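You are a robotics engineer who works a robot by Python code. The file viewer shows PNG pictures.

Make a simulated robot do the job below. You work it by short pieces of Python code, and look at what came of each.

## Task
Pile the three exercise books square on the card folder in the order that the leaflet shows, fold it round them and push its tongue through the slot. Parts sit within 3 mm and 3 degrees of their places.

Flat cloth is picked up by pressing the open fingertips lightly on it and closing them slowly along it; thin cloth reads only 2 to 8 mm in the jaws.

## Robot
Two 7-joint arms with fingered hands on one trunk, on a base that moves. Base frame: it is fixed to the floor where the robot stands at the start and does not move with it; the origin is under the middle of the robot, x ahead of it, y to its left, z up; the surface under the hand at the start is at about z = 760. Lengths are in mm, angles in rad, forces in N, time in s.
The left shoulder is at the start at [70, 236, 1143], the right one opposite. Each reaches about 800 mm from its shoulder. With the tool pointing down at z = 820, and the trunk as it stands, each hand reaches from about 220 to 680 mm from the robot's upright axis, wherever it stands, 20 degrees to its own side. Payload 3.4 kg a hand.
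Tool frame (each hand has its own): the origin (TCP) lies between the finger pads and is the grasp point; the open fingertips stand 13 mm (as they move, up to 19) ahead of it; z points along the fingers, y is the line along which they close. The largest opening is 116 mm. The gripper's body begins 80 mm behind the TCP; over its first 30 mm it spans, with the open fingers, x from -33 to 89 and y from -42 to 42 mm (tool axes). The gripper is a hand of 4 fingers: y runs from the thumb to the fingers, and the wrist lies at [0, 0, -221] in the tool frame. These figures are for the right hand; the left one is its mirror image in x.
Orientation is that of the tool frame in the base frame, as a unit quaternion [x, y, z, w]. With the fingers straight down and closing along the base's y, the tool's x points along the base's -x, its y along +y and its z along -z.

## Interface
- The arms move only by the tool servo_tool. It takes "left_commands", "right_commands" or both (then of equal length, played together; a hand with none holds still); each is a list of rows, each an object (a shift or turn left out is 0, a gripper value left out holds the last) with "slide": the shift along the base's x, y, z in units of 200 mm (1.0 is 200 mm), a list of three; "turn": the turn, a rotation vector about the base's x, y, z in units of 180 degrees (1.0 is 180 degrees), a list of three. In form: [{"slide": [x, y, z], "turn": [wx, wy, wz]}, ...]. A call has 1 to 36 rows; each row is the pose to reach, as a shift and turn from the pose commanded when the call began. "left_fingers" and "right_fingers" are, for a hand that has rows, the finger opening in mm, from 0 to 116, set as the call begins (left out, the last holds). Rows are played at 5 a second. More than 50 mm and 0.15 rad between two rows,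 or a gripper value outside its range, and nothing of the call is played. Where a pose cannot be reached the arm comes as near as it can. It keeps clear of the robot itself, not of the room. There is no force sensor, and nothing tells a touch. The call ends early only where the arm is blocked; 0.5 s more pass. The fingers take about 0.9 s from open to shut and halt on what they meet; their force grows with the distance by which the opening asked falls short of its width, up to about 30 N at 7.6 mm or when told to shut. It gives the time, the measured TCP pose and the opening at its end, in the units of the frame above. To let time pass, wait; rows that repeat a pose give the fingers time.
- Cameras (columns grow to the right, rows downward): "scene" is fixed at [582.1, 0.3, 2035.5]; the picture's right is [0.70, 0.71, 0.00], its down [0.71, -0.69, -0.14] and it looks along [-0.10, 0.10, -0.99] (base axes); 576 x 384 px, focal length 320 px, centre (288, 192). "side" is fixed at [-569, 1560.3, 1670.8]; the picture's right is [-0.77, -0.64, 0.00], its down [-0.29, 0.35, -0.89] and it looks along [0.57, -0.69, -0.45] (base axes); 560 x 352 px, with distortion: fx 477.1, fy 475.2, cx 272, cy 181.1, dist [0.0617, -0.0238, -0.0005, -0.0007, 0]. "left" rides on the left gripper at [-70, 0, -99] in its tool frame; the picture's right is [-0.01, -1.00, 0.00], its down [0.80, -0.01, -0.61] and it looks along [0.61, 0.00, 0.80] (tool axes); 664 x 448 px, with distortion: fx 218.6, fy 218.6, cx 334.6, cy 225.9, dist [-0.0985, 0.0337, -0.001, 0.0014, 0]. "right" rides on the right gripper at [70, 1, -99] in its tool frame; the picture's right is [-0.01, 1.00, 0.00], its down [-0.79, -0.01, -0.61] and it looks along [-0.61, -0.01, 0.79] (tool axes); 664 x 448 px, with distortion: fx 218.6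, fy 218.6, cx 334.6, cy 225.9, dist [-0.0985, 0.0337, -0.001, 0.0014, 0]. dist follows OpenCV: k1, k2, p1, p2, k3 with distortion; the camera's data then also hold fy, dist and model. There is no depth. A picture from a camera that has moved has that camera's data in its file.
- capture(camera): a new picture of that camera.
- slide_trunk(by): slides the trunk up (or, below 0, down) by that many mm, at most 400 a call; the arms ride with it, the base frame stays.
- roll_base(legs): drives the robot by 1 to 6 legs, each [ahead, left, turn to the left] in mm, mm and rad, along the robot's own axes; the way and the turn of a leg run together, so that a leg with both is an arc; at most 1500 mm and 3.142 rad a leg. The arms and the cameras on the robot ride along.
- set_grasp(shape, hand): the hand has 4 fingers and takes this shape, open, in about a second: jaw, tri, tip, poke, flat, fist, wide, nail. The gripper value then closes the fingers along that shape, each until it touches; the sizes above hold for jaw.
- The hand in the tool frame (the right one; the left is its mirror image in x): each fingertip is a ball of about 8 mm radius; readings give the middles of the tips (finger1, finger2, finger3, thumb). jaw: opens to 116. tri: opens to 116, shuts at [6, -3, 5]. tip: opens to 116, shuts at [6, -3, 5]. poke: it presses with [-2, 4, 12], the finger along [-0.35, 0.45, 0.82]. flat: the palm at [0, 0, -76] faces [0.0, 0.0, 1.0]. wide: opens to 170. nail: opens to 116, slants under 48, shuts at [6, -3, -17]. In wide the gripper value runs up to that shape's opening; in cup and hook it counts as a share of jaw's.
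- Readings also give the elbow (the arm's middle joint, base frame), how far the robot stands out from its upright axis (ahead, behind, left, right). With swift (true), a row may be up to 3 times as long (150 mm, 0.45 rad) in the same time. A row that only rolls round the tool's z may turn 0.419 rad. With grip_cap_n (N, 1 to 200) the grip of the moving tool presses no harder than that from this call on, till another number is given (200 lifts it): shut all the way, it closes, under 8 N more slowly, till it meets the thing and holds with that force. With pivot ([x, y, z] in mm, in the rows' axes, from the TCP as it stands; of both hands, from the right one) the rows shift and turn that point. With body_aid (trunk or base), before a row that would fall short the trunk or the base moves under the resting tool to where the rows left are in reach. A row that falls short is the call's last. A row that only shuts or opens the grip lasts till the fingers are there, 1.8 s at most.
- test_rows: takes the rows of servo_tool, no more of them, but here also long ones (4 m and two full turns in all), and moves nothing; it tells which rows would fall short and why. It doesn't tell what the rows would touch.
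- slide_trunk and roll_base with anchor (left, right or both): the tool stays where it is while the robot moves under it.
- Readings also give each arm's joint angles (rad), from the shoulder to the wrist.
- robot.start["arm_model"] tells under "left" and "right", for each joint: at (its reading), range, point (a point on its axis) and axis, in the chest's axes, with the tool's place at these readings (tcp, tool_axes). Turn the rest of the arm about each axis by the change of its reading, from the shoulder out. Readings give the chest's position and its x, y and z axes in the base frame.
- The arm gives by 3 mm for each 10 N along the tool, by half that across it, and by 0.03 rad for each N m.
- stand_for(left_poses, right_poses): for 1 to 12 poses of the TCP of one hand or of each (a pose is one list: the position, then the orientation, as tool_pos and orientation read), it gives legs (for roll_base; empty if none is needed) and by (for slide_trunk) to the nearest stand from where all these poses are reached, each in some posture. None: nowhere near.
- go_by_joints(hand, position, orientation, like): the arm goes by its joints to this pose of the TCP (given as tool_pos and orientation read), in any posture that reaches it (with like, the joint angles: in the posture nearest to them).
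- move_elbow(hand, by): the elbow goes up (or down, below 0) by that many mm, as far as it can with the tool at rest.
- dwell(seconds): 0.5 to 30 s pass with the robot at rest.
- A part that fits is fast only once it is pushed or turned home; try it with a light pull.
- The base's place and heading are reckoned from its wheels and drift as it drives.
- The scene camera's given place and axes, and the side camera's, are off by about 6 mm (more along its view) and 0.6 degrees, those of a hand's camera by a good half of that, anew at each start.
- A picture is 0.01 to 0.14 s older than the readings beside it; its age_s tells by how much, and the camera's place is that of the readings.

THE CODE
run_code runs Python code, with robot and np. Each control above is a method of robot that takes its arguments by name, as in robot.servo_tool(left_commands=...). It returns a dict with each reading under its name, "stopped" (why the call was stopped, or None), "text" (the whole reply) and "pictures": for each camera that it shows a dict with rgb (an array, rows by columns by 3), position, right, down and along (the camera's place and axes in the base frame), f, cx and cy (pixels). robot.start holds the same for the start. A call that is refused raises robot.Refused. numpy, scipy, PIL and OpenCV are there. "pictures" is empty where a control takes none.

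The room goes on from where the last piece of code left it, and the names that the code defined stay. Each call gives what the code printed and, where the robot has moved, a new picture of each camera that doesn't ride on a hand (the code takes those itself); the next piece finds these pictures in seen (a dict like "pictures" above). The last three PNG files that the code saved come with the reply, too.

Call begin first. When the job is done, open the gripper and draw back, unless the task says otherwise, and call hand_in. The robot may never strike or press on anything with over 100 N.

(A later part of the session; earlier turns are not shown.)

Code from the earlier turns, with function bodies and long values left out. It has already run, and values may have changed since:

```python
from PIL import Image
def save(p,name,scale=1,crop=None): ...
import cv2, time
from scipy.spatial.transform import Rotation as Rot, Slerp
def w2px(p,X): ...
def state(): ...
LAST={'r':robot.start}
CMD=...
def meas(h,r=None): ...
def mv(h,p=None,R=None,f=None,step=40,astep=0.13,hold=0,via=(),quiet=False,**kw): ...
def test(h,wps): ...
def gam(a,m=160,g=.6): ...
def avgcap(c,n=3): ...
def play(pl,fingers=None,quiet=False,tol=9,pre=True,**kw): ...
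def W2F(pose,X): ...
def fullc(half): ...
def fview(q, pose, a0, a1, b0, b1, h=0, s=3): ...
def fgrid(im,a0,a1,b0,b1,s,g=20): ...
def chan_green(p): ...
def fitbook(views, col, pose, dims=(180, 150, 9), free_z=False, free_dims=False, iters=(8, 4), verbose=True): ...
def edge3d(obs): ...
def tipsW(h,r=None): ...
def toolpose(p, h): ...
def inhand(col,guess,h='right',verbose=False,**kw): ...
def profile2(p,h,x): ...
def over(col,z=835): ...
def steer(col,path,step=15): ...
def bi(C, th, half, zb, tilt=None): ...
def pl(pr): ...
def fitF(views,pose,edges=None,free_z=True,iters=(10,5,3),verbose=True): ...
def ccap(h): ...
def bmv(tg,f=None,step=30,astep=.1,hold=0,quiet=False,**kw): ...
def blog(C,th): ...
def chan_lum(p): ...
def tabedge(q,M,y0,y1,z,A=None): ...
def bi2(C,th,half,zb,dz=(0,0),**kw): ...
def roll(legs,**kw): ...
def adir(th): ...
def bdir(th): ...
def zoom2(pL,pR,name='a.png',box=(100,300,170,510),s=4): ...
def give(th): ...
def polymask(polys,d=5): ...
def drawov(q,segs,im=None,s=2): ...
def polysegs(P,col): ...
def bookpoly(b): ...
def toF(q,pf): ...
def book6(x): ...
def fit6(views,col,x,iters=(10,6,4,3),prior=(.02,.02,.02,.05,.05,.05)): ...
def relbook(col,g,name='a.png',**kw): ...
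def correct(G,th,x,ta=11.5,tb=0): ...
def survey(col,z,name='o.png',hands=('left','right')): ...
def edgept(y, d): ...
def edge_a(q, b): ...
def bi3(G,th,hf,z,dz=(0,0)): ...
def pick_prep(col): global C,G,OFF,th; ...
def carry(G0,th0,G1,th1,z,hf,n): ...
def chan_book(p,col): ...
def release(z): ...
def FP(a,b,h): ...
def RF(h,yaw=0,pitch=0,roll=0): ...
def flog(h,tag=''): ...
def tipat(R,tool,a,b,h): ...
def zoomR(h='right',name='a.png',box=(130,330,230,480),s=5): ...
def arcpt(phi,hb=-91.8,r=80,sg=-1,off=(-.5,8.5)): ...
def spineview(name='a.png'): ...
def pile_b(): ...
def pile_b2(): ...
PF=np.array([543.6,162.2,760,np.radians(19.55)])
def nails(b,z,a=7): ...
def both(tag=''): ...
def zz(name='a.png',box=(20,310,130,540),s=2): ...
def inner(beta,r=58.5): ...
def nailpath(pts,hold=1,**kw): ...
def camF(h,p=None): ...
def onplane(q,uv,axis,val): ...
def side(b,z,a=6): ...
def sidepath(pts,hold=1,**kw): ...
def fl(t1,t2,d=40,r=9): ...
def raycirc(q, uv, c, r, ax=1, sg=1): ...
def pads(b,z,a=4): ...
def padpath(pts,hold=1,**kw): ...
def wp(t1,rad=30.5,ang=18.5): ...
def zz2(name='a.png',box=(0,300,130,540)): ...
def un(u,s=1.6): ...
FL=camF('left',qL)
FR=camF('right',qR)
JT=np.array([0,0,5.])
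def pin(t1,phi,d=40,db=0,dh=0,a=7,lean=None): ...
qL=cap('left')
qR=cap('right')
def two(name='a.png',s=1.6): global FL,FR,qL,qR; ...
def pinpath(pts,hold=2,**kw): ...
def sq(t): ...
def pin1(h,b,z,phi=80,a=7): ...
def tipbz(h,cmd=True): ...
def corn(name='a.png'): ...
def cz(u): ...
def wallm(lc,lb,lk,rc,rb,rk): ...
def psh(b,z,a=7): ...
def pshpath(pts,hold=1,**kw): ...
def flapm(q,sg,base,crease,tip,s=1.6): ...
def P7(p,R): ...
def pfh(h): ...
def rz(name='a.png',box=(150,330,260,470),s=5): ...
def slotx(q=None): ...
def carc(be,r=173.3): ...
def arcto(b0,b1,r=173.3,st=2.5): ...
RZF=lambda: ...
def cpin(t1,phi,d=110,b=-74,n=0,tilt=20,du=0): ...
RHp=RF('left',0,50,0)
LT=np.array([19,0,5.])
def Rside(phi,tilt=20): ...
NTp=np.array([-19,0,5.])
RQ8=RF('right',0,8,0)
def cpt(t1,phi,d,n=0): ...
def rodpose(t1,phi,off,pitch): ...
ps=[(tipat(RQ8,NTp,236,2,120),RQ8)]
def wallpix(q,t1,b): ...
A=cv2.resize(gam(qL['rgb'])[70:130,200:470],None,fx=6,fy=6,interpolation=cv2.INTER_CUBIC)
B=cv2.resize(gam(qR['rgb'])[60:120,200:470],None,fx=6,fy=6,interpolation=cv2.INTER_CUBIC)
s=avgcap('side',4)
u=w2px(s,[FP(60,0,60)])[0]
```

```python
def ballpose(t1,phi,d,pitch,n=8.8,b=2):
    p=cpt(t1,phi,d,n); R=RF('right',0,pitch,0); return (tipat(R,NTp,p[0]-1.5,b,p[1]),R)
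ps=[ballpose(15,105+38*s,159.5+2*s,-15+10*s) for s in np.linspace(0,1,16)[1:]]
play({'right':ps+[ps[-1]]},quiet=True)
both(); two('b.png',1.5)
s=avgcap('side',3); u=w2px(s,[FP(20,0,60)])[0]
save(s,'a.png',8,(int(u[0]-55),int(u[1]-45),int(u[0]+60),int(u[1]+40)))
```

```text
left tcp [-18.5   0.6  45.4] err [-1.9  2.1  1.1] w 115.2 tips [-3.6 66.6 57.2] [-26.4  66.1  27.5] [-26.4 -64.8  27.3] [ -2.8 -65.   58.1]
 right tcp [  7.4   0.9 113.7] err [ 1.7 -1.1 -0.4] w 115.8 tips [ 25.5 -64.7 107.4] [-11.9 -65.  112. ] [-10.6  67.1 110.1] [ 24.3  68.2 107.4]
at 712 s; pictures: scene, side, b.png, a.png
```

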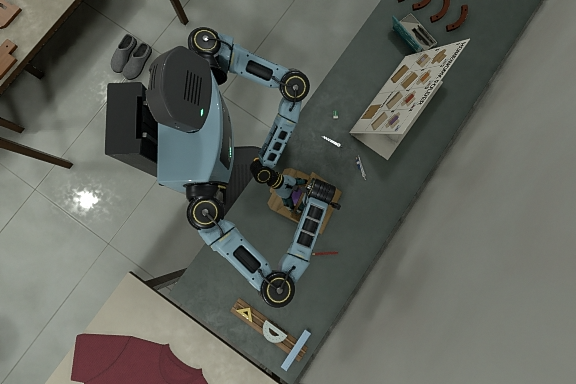

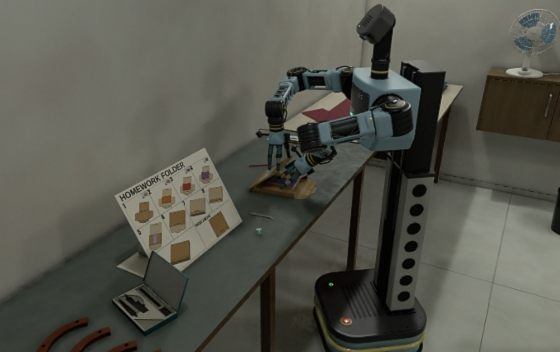

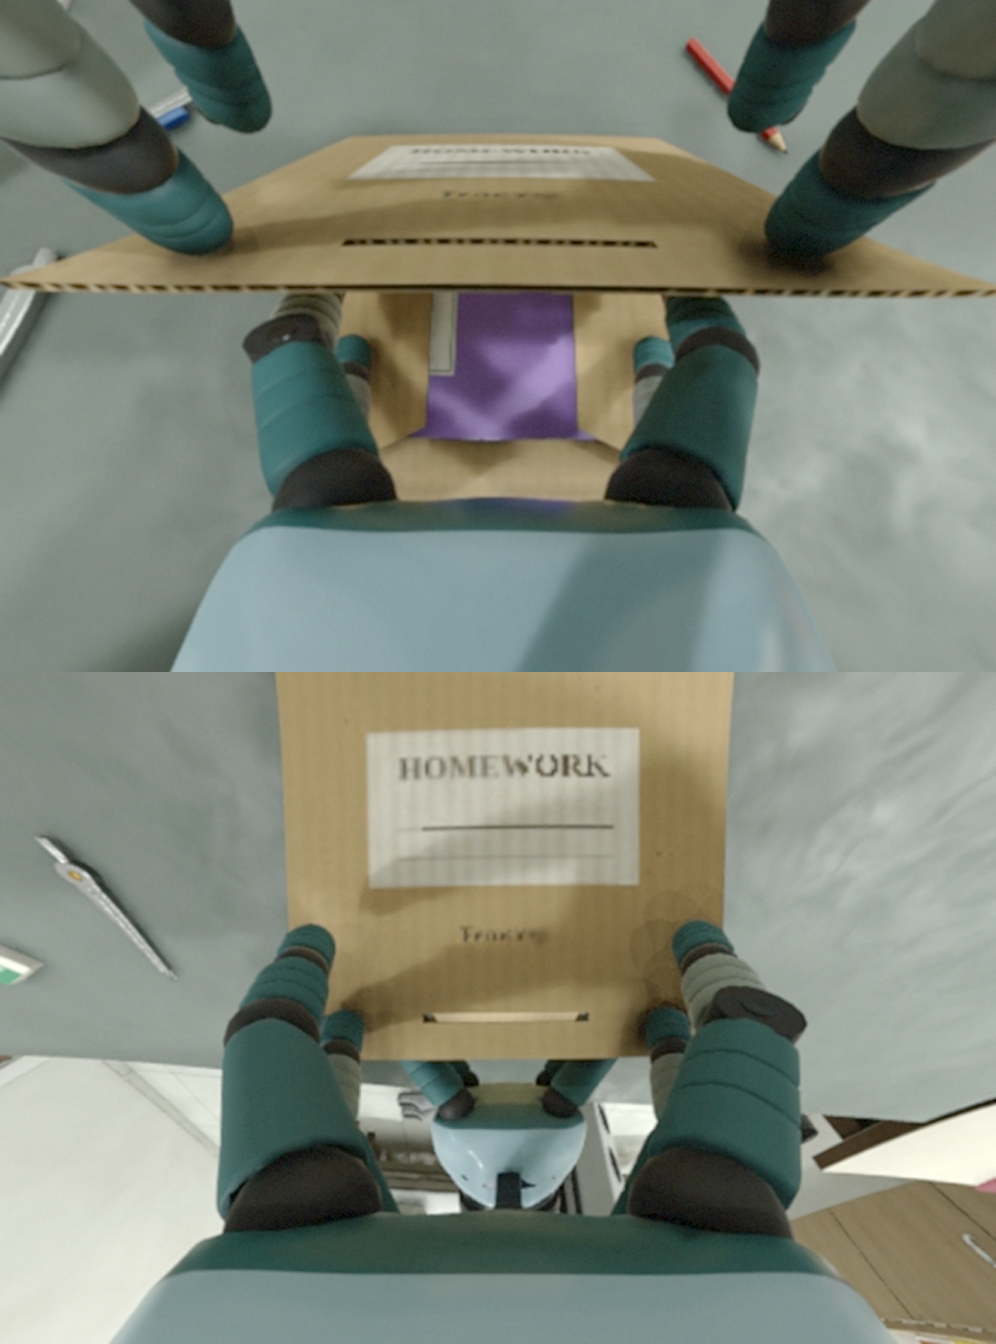

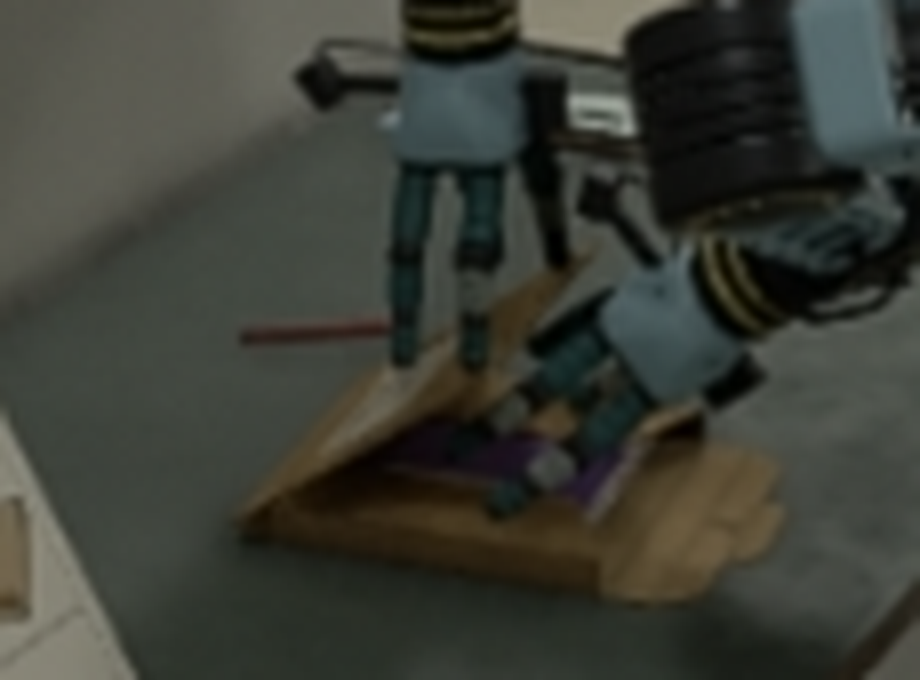

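```python
pts=[(-25,29),(-26,32),(-29,35),(-34,38),(-44,41),(-60,44),(-80,45),(-100,45),(-115,42),(-115,42)]
play({'left':[(tipat(RHp,LT,a,-1.5,z),RHp) for a,z in pts]},quiet=True)
both(); two('b.png',1.5)
s=avgcap('side',3); u=w2px(s,[FP(20,0,60)])[0]
save(s,'a.png',8,(int(u[0]-55),int(u[1]-45),int(u[0]+60),int(u[1]+40)))
```

```text
left tcp [-107.7    1.9   59.8] err [-1.   3.4  0. ] w 114.6 tips [-92.4  67.8  71.5] [-115.2   67.4   41.8] [-117.3  -64.5   42.8] [-92.4 -63.8  72.7]
 right tcp [  7.7   1.1 113.7] err [ 1.9 -0.9 -0.4] w 115.8 tips [ 25.9 -64.4 107.4] [-11.4 -64.8 112. ] [-10.4  67.2 110.1] [ 24.5  68.4 107.4]
at 715 s; pictures: scene, side, b.png, a.png
```

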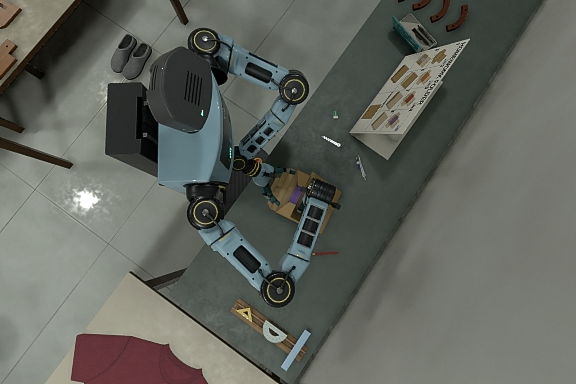

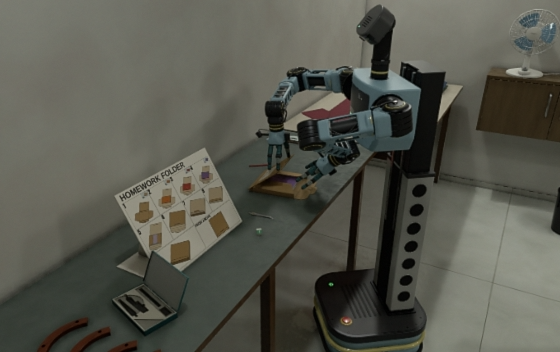

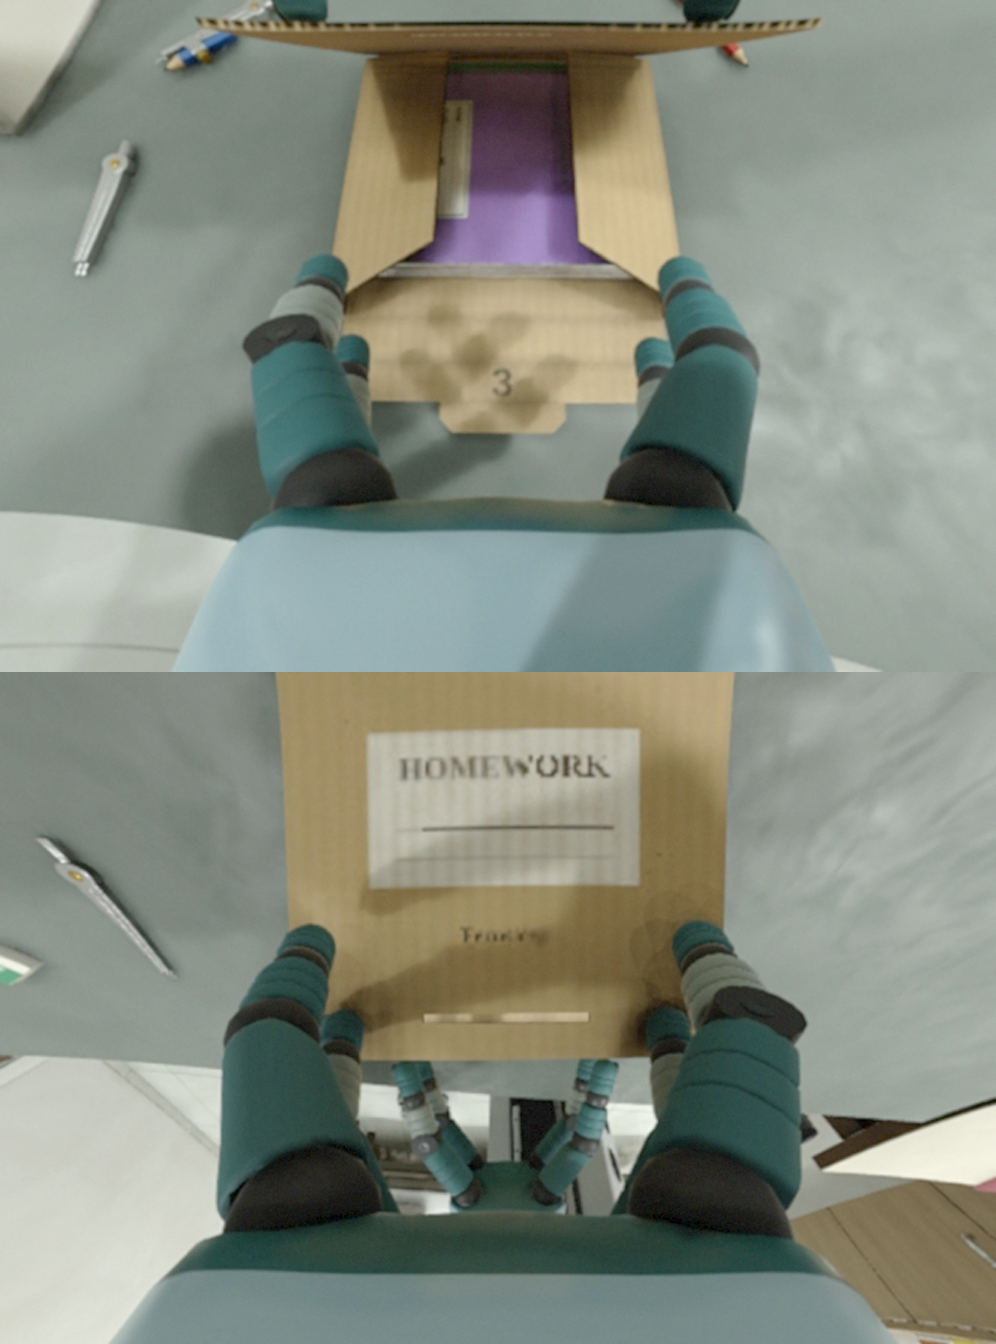

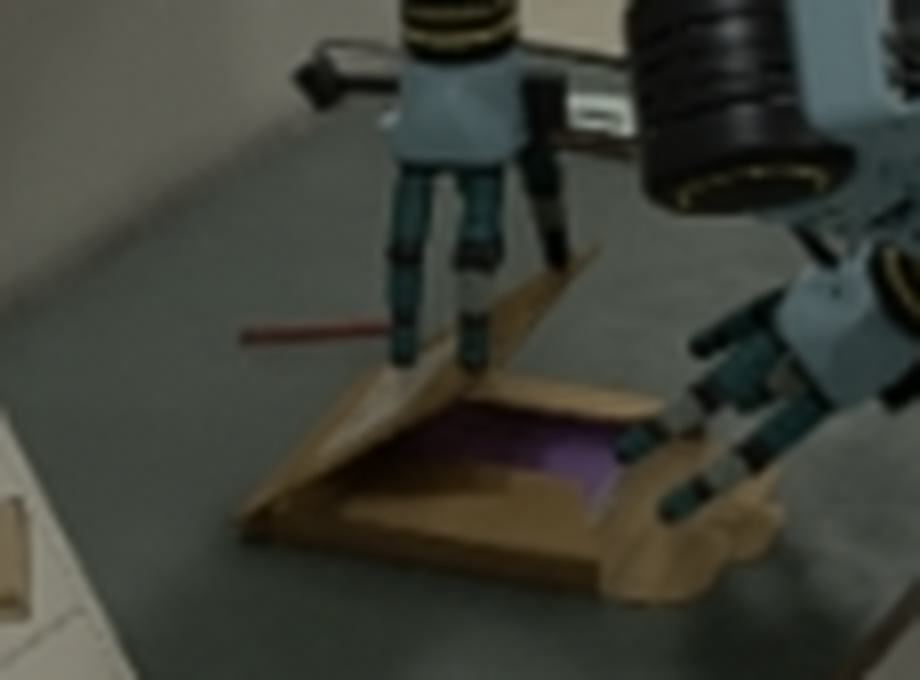

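```python
mv('left',tipat(RHp,LT,-123,-2,14),RHp,step=10,quiet=True)
mv('left',tipat(RHp,LT,-123,-2,4),RHp,step=3,quiet=True)
def t1f(phi):
    ps_=np.radians(180-phi); c,s=np.cos(ps_),np.sin(ps_)
    o=np.array([-1.3+.75*s,21.3+.75*c]); dd=np.array([c,-s]); B=o@dd; t=-B+np.sqrt(B*B-o@o+22.6**2)
    p=o+t*dd; return max(15,np.degrees(np.arctan2(p[1],p[0])))
print([(p,round(t1f(p))) for p in (143,146,150,155,160,165,170,175,180)])
ps=[ballpose(t1f(ph),ph,161-(ph-143)*.8,-5) for ph in np.linspace(143,165,13)[1:]]
play({'right':ps+[ps[-1]]},quiet=True)
both(); two('b.png',1.5)
def sv(name='a.png',c=(20,0,40)):
    s=avgcap('side',3); u=w2px(s,[FP(*c)])[0]
    im=gam(s['rgb'])[int(u[1]-40):int(u[1]+35),int(u[0]-55):int(u[0]+65)]
    Image.fromarray(cv2.resize(im,None,fx=8,fy=8,interpolation=cv2.INTER_CUBIC)).save(name)
sv()
```

```text
[(143, 15), (146, 17), (150, 25), (155, 35), (160, 44), (165, 53), (170, 62), (175, 70), (180, 77)]
extra {'stopped in row 12 (right hand)': 'the arm was blocked; the commanded pose is now the measured one'}
!! stopped in row 12 (right hand): the arm was blocked; the commanded pose is now the measured one time: 719.8
left_tool_pos: [435.7, 119.0, 786.4]
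left_orientation: [-0.158, 0.892, 0.075, 0.416]
left_gripper_width: 115.3
left_shape: wide
left_fingertips: [[-18.7, 65.9, 4.1], [18.7, 65.5, 5.7], [19.1, -65.8, 5.4], [-19.7, -65.7, 3.6]]
left_joint angles: [1.365, -0.33, -2.37, 1.983, -2.859, 1.539,
right t=719.8 pos [537.7 160.2 853.3] err [ 6.8  4.5 25.5] aerr(deg) [-0.1  1.7 -0.1] w 115.6 J [1.32, 0.95, -1.63, 2.1, -1.71, 1.4, 0.09] stop: stopped in row 12 (right hand): the arm was blocked; the commanded pose is now the measured one
Traceback (most recent call last):
  File "code149", line 10, in <module>
    play({'right':ps+[ps[-1]]},quiet=True)
    ~~~~^^^^^^^^^^^^^^^^^^^^^^^^^^^^^^^^^^
  File "code18", line 24, in play
    raise RuntimeError('stopped')
RuntimeError: stopped
at 720 s; pictures: scene, side
```

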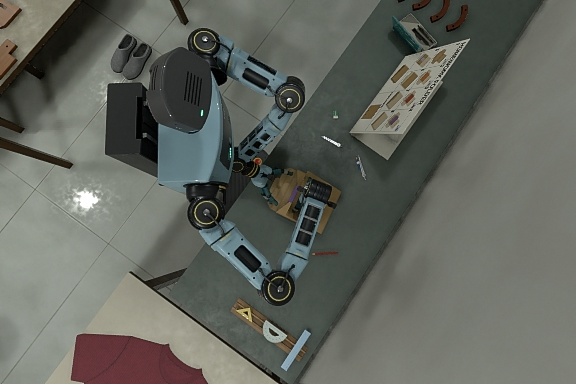

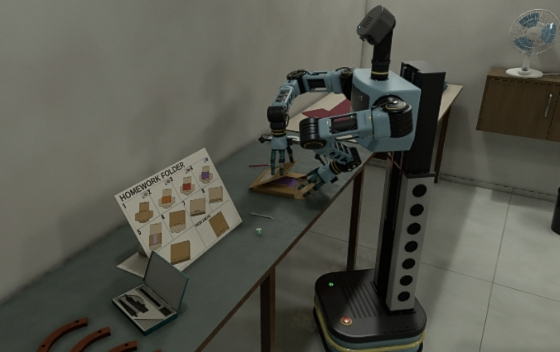

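```python
def sv(name='a.png',c=(20,0,40)):
    s=avgcap('side',3); u=w2px(s,[FP(*c)])[0]
    im=gam(s['rgb'])[int(u[1]-40):int(u[1]+35),int(u[0]-55):int(u[0]+65)]
    Image.fromarray(cv2.resize(im,None,fx=8,fy=8,interpolation=cv2.INTER_CUBIC)).save(name)
print(LAST['r']['text'][-900:])
both(); two('b.png',1.5); sv()
```

```text
9.1, -65.8, 5.4], [-19.7, -65.7, 3.6]]
left_joint angles: [1.365, -0.33, -2.37, 1.983, -2.859, 1.539, 0.716]
left_elbow: [283.2, 311.5, 1097.0]
right_tool_pos: [537.7, 160.2, 853.3]
right_orientation: [0.983, 0.173, -0.058, 0.006]
right_gripper_width: 115.6
right_shape: jaw
right_fingertips: [[19.0, 65.4, 5.0], [-19.1, 67.5, 3.4], [-18.7, -64.5, 4.6], [17.0, -67.4, 4.5]]
right_joint angles: [1.325, 0.948, -1.632, 2.103, -1.714, 1.403, 0.089]
right_elbow: [667.4, -114.4, 1124.7]
right joints allow a turn about the tool's z of: [2.967, -2.967]
trunk travel left (down, up): [-681.0, 259.0]
robot x, y, heading: [172.3, -8.2, 0.844]
stands out: [466.0, 263.0, 301.0, 505.0]
chest position: [176.1, -5.9, 1171.5]
chest axes: [[0.6628, 0.7488, -0.0018], [-0.7488, 0.6628, 0.0013], [0.0021, 0.0005, 1.0]]
stopped in row 12 (right hand): the arm was blocked; the commanded pose is now the measured one
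 left tcp [-117.1    0.1   26.4] err [-2.5  2.1  4.6] w 115.3 tips [-102.1   66.    38.3] [-124.9   65.6    8.6] [-125.2  -65.7    8.1] [-101.6  -65.6   39. ]
 right tcp [-7.2  3.9 93.3] err [0. 0. 0.] w 115.6 tips [ 11.  -61.5  85.6] [-26.7 -63.6  91.6] [-26.2  68.4  91.4] [ 9.3 71.3 87.4]
at 720 s; pictures: b.png, a.png
```

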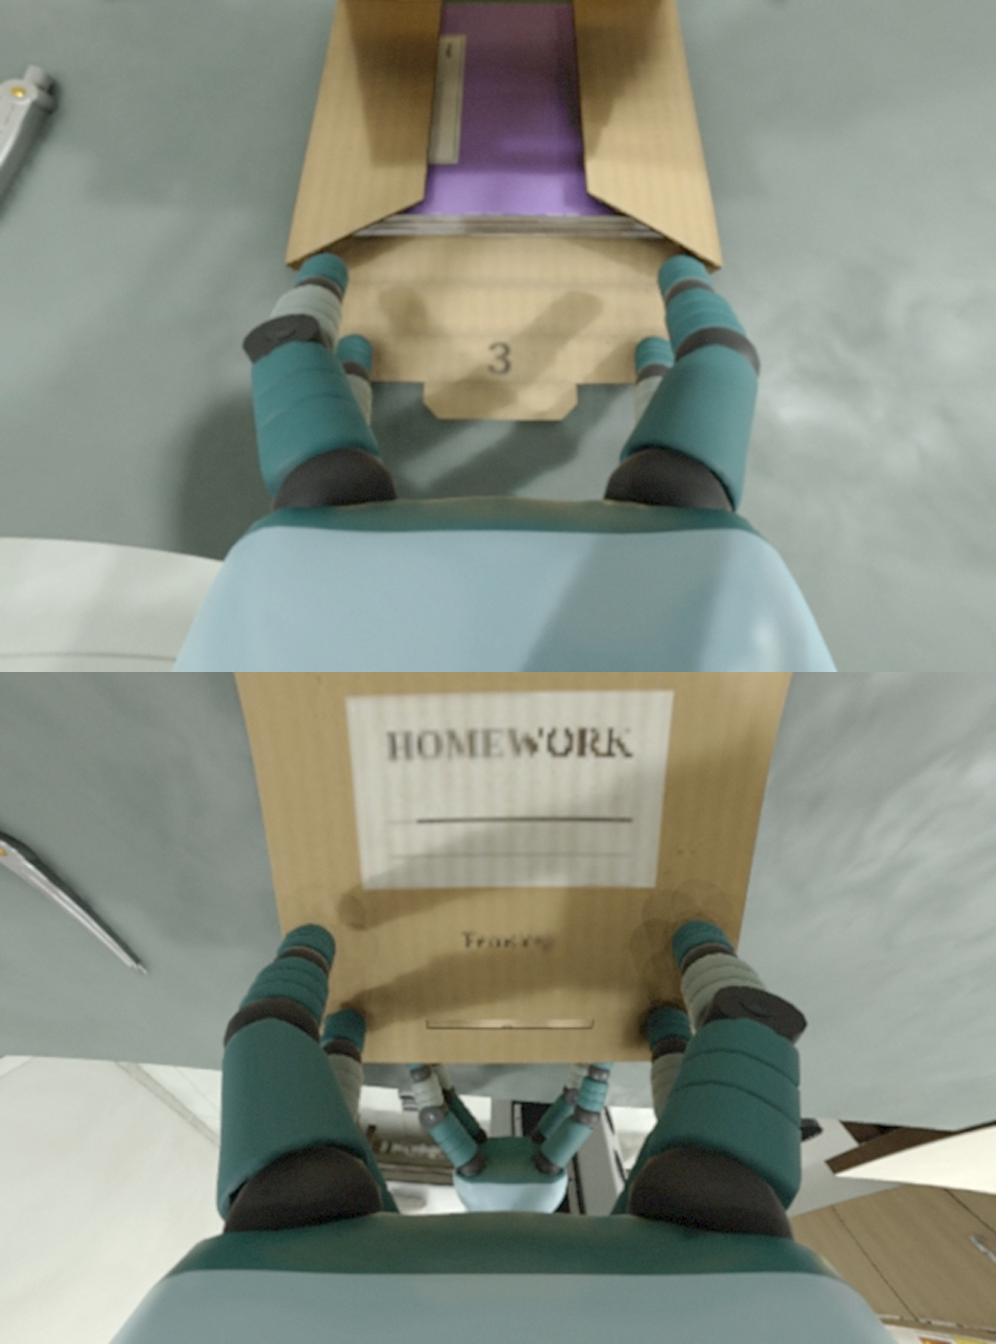

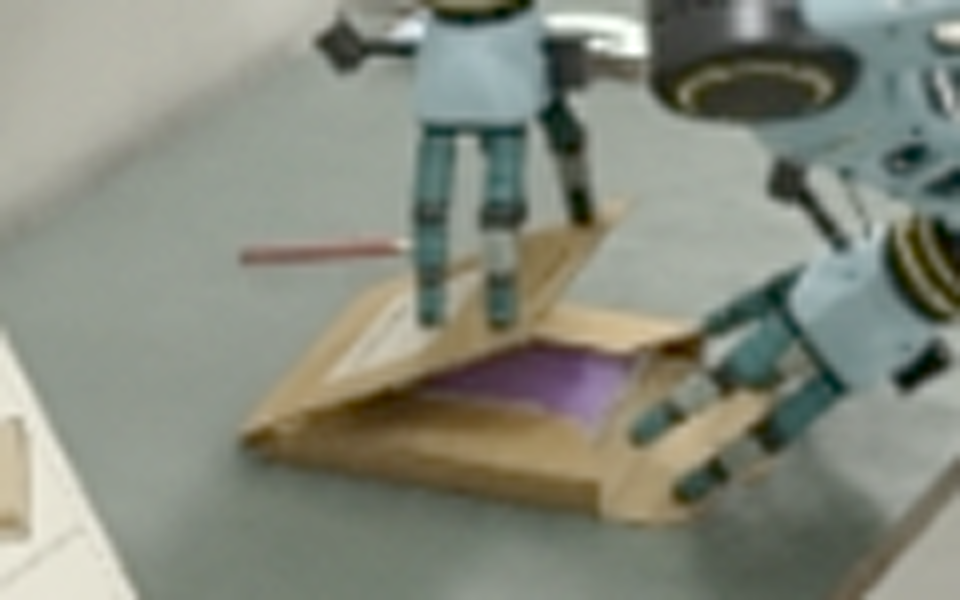

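```python
def gplay(pl,seg=3,lim=6,hold=0,show=False,**kw):
    # rows in short pieces; stops (and says so) once a hand gives by more than lim
    n=max(len(v) for v in pl.values()); pl={h:v+[v[-1]]*(n-len(v)+hold) for h,v in pl.items()}; n+=hold
    for i in range(0,n,seg):
        play({h:v[i:i+seg] for h,v in pl.items()},quiet=True,tol=14,**kw)
        es={h:W2F([0,0,0,PF[3]],meas(h)[0]-CMD[h][0]) for h in CMD}
        if show: print(i+seg,es)
        if any(np.linalg.norm(es[h])>lim for h in pl): print('GIVE at row',i+seg,es); return False
    return True
CMD['left']=(tipat(RHp,LT,-123,-2,4),RHp)
def onc(t1,phi,dc,rot,tilt=0,n=8.8,b=2):
    # hand square to the cover, tips' middle over d=dc, turned by rot about the cover's normal
    R=RF('right',0,-(180-phi)+tilt,0)*Rot.from_euler('z',-rot,degrees=True)
    p=cpt(t1,phi,dc,n); return (tipat(R,JT,p[0]-1.5,b,p[1]),R)
print((onc(15,180,100,90)[1]*RF('right',90,0,0).inv()).magnitude())
p0,R0=CMD['right']
ps=[ballpose(20,149.5,159,-5,b=3),ballpose(17,146,159,-5),ballpose(15,143,159,-5)]
ps+=[ballpose(13,143,159-40*s,-5-32*s) for s in np.linspace(0,1,9)[1:]]
ps2=[onc(13,143,100,r) for r in np.linspace(0,90,13)[1:]]
test('right',ps[::3]+ps2[::3]+[ps2[-1],onc(13,146,58,90)])
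gplay({'right':ps},seg=4)
both(); sv()
```

```text
1.1102230246251565e-16
every row is in reach
right fingertips at the last pose, as now bent (base frame): [[654.0, 220.0, 767.0], [668.0, 185.0, 766.0], [565.0, 147.0, 840.0], [551.0, 181.0, 841.0]]
 left tcp [-117.2    0.2   26.4] err [-2.6  2.2  4.6] w 115.2 tips [-102.2   66.1   38.1] [-126.1   66.8    8.3] [-125.3  -65.7    8.3] [-101.8  -65.5   39.2]
 right tcp [37.5  0.9 75.4] err [-1.1 -1.1 -1.6] w 115.6 tips [ 50.  -64.4  59.8] [ 20.6 -65.   83.4] [20.2 66.9 82.4] [48.4 67.2 61. ]
at 724 s; pictures: scene, side, a.png
```

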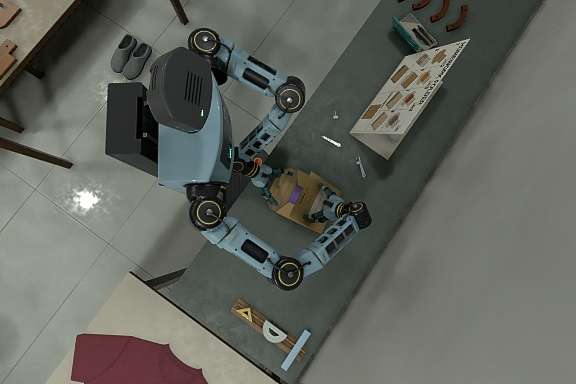

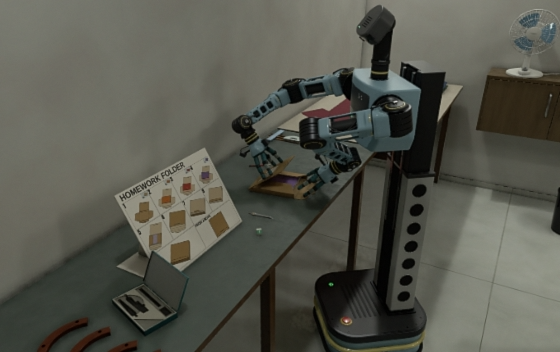

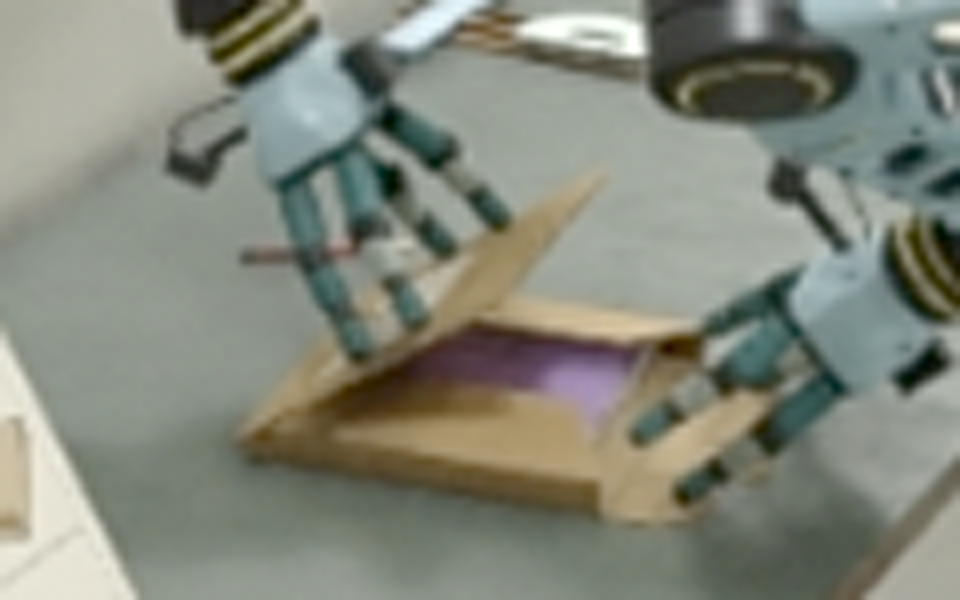

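```python
ps2=[onc(15,142,100,r,tilt=2*np.sin(np.radians(r)),n=11) for r in np.linspace(0,90,14)[1:]]
gplay({'right':ps2},seg=5,hold=1)
both(); two('b.png',1.5); sv()
```

```text
left tcp [-117.3   -0.1   26.6] err [-2.7  1.9  4.8] w 115.2 tips [-102.1   65.7   38.4] [-126.2   66.6    8.6] [-125.7  -65.9    8. ] [-102.   -65.9   39.3]
 right tcp [40.1  0.8 78.6] err [-0.8 -1.2 -2.3] w 115.3 tips [90.1 19.6 36. ] [ 90.9 -18.   36.5] [-15.9 -18.8 112.7] [-16.   18.8 113.8]
at 729 s; pictures: scene, side, b.png, a.png
```

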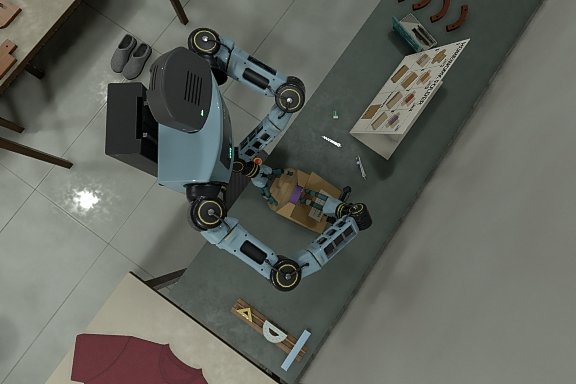

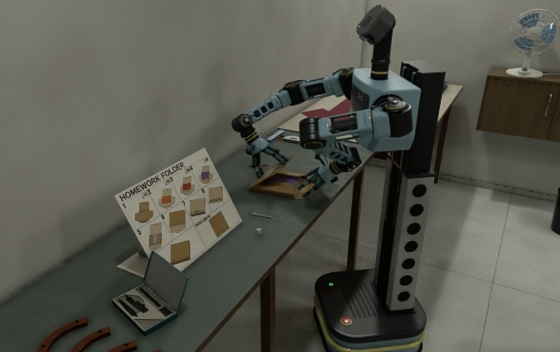

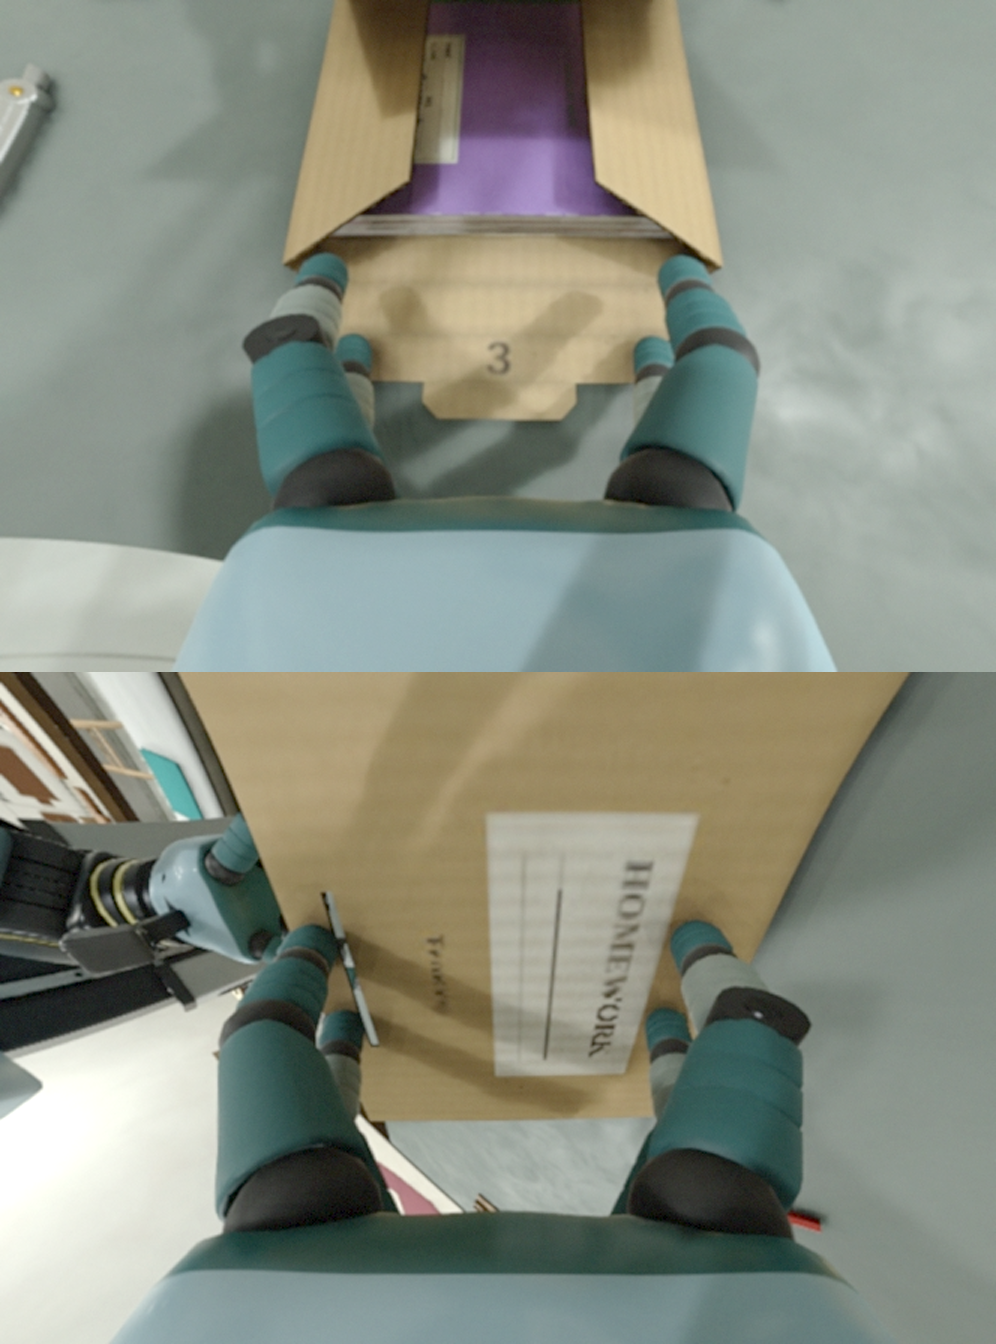

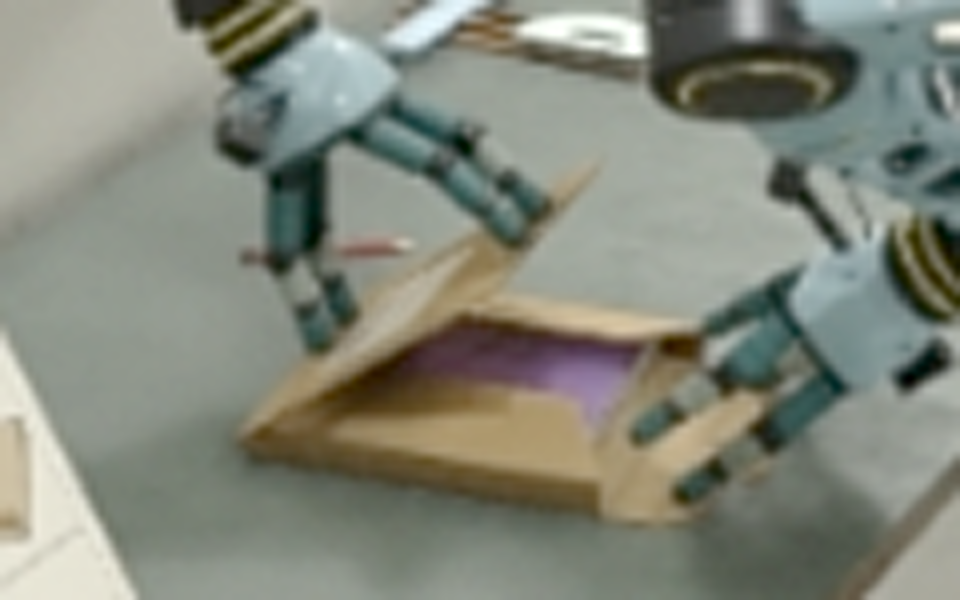

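```python
FT=np.array([0,66,5.])
def fpose(a,z,gam_,b=2):
    R=RF('right',0,-(180-gam_),0)*Rot.from_euler('z',-90,degrees=True)
    return (tipat(R,FT,a+.5,b,z+1.8),R)
ps=[fpose(90+34*s,37-24.5*s,144+1*s) for s in np.linspace(0,1,8)[1:]]
gplay({'right':ps},seg=4,hold=1)
mv('left',tipat(RHp,LT,-123,-2,1),RHp,step=2,quiet=True)
both(); two('b.png',1.5); sv()
```

```text
left tcp [-117.3    0.1   26.2] err [-2.6  2.1  7.4] w 115.3 tips [-102.1   66.    37.8] [-126.    65.7    7.6] [-125.5  -65.8    7.8] [-101.9  -65.6   39.2]
 right tcp [73.   1.  55.6] err [-0.3 -1.  -0.7] w 115.3 tips [123.7  19.8  13.9] [124.6 -17.9  14.6] [ 16.1 -17.8  89.5] [16.1 19.  89.7]
at 732 s; pictures: scene, side, b.png, a.png
```

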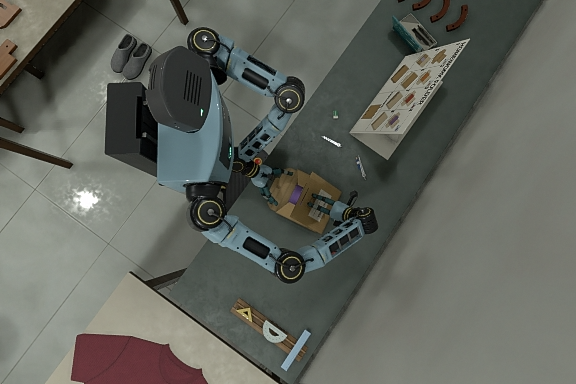

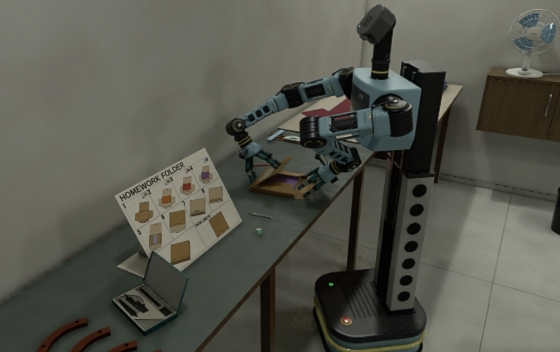

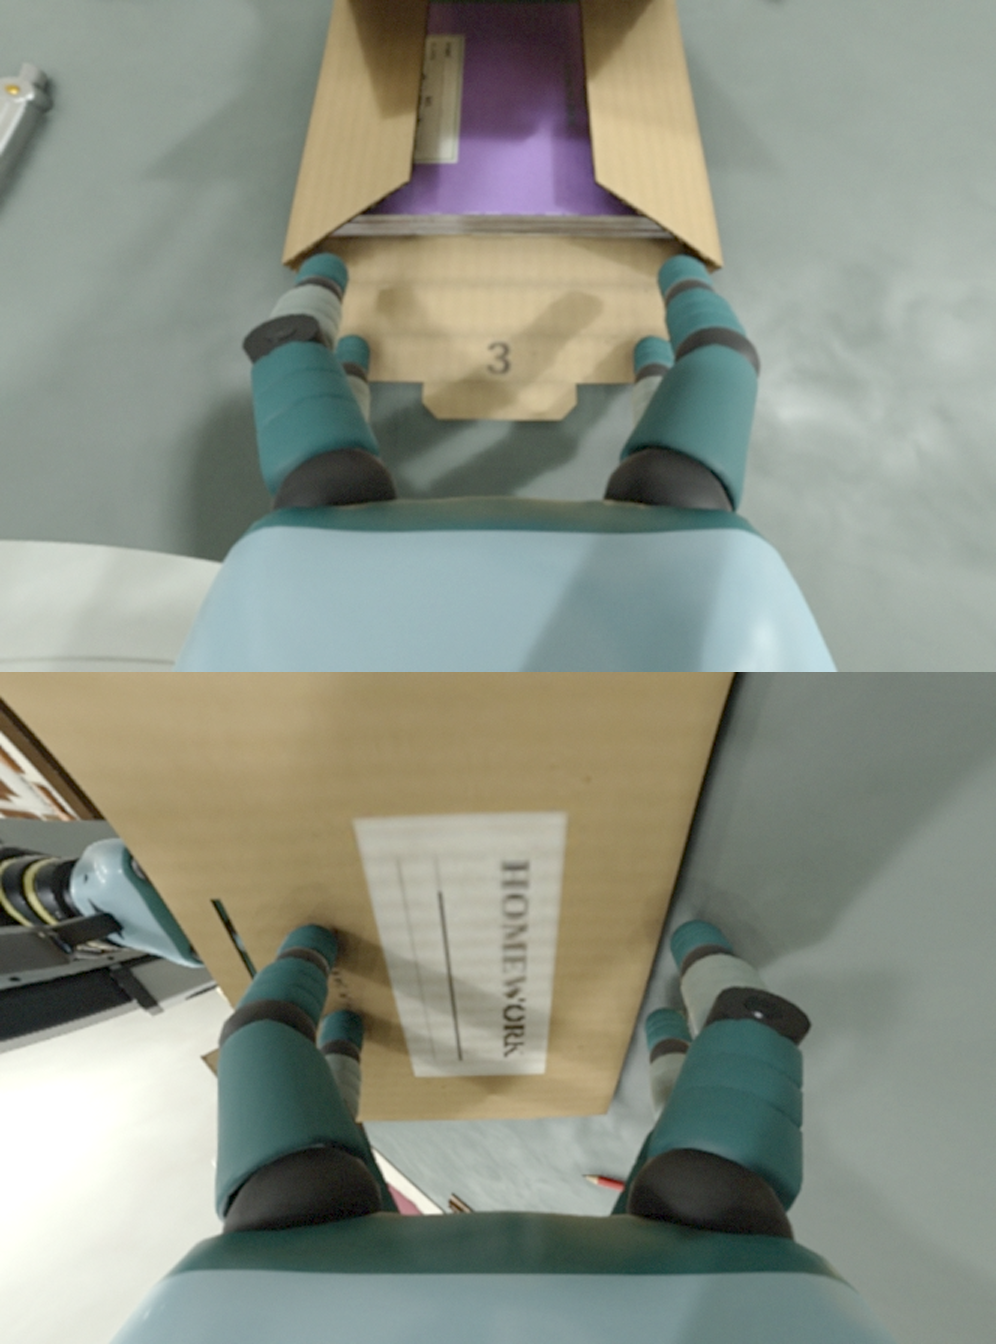

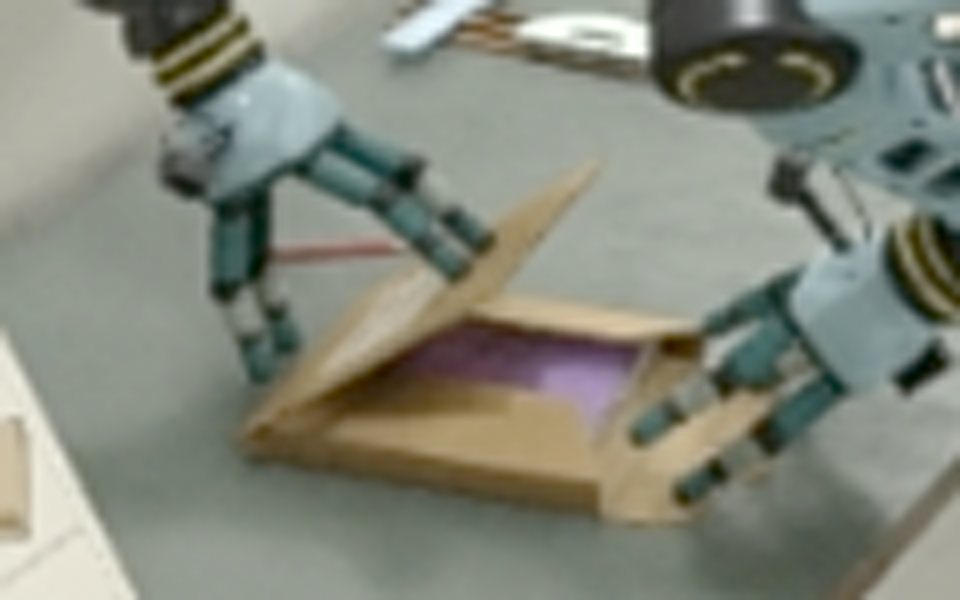

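```python
Hc=np.array([89.7,.75])
for u in ((607,441),(670,228),(736,4)):
    print(raycirc(FR,un(u,1.5),Hc,23.3,0,1), onplane(FR,[un(u,1.5)],1,-93.8))
print(FR['position'])
print('flap tips',onplane(FL,[un((410,182),1.5),un((596,181),1.5)],0,-58.4),'crease',onplane(FL,[un((283,264),1.5),un((722,267),1.5)],0,-88.4),onplane(FL,[un((283,264),1.5),un((722,267),1.5)],2,21.5))
print(onplane(FL,[un(u,1.5) for u in [(439,418),(560,420),(423,382),(577,384)]],2,1.5))
```

```text
[(10.0, array([-97.1, 112.6,   4.8])), (-26.2, array([-115.3,  110.6,   -9.5]))] [[113.  -93.8   7.4]]
[(6.2, array([ 27.2, 112.9,   3.3])), (-21.9, array([ 24. , 111.3,  -7.9]))] [[  55.6  -93.8 -410.6]]
[(-4.9, array([ 86.5, 112.9,  -1.2])), (-10.3, array([ 86.8, 112.6,  -3.4]))] [[ 263.8  -93.8 1130.4]]
[130.8  65.1 132.8]
flap tips [[-58.4  36.6  34.5]
 [-58.4 -38.1  35.4]] crease [[-88.4  92.6  23.2]
 [-88.4 -94.3  21.9]] [[-87.6  93.9  21.5]
 [-88.2 -94.6  21.5]]
[[-150.9   26.2    1.5]
 [-151.4  -26.1    1.5]
 [-135.4   34.     1.5]
 [-135.8  -34.     1.5]]
at 732 s; pictures: none, as the robot has not moved
```

```python
def fw(t1,phi,ph=2.5,dz=2.0):
    C=cpt(t1,0,0); da=np.sqrt(max(8.8**2-dz*dz,0)); F=C+[da,dz]; p=np.radians(phi)
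    nF=da*np.sin(p)-dz*np.cos(p); g=phi-np.degrees(np.arcsin((8.8-nF)/132))
    return fpose(F[0]-ph,F[1],g)
gplay({'right':[fpose(126,10.5,146.5),fpose(126,8.2,147.5),fpose(124,8.0,148),fpose(122,8.0,148),fpose(120,8.0,148)]},seg=5,hold=0,show=True)
flog('right')
ps=[fpose(118.2,8.2,148)]+[fw(t,148,2.8,0.5-(t-20)*.04) for t in (22,26,30,34,38,42,46)]
gplay({'right':ps},seg=2,show=True)
both(); two('b.png',1.5); sv()
```

```text
5 {'left': array([-2.5,  2.1,  7.3]), 'right': array([ 1.2, -0.6, -1.5])}
 right tcp [68.3  1.4 47.5] err [ 1.2 -0.6 -1.5] w 115.3 tips [121.3  20.2   8.7] [122.1 -17.4   9.3] [  9.7 -17.1  77.8] [ 9.7 19.3 78.5]
2 {'left': array([-2.6,  2. ,  7.3]), 'right': array([-0. , -1.2, -2.9])}
4 {'left': array([-2.4,  2.3,  7.2]), 'right': array([ 0.2, -0.3, -1. ])}
6 {'left': array([-2.6,  2.2,  7.4]), 'right': array([ 0.3, -0.3, -2.4])}
8 {'left': array([-2.5,  2. ,  7.2]), 'right': array([ 0.7,  0.4, -0.3])}
 left tcp [-117.1   -0.    26. ] err [-2.5  2.   7.2] w 114.6 tips [-102.1   65.9   37.9] [-125.5   65.7    7.9] [-126.4  -66.3    8.6] [-101.6  -65.7   38.7]
 right tcp [60.6  2.4 59. ] err [ 0.7  0.4 -0.3] w 114.9 tips [112.3  21.   18.1] [112.3 -16.9  17.8] [  3.8 -16.6  90.4] [ 4.1 21.2 92.4]
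at 738 s; pictures: scene, side, b.png, a.png
```

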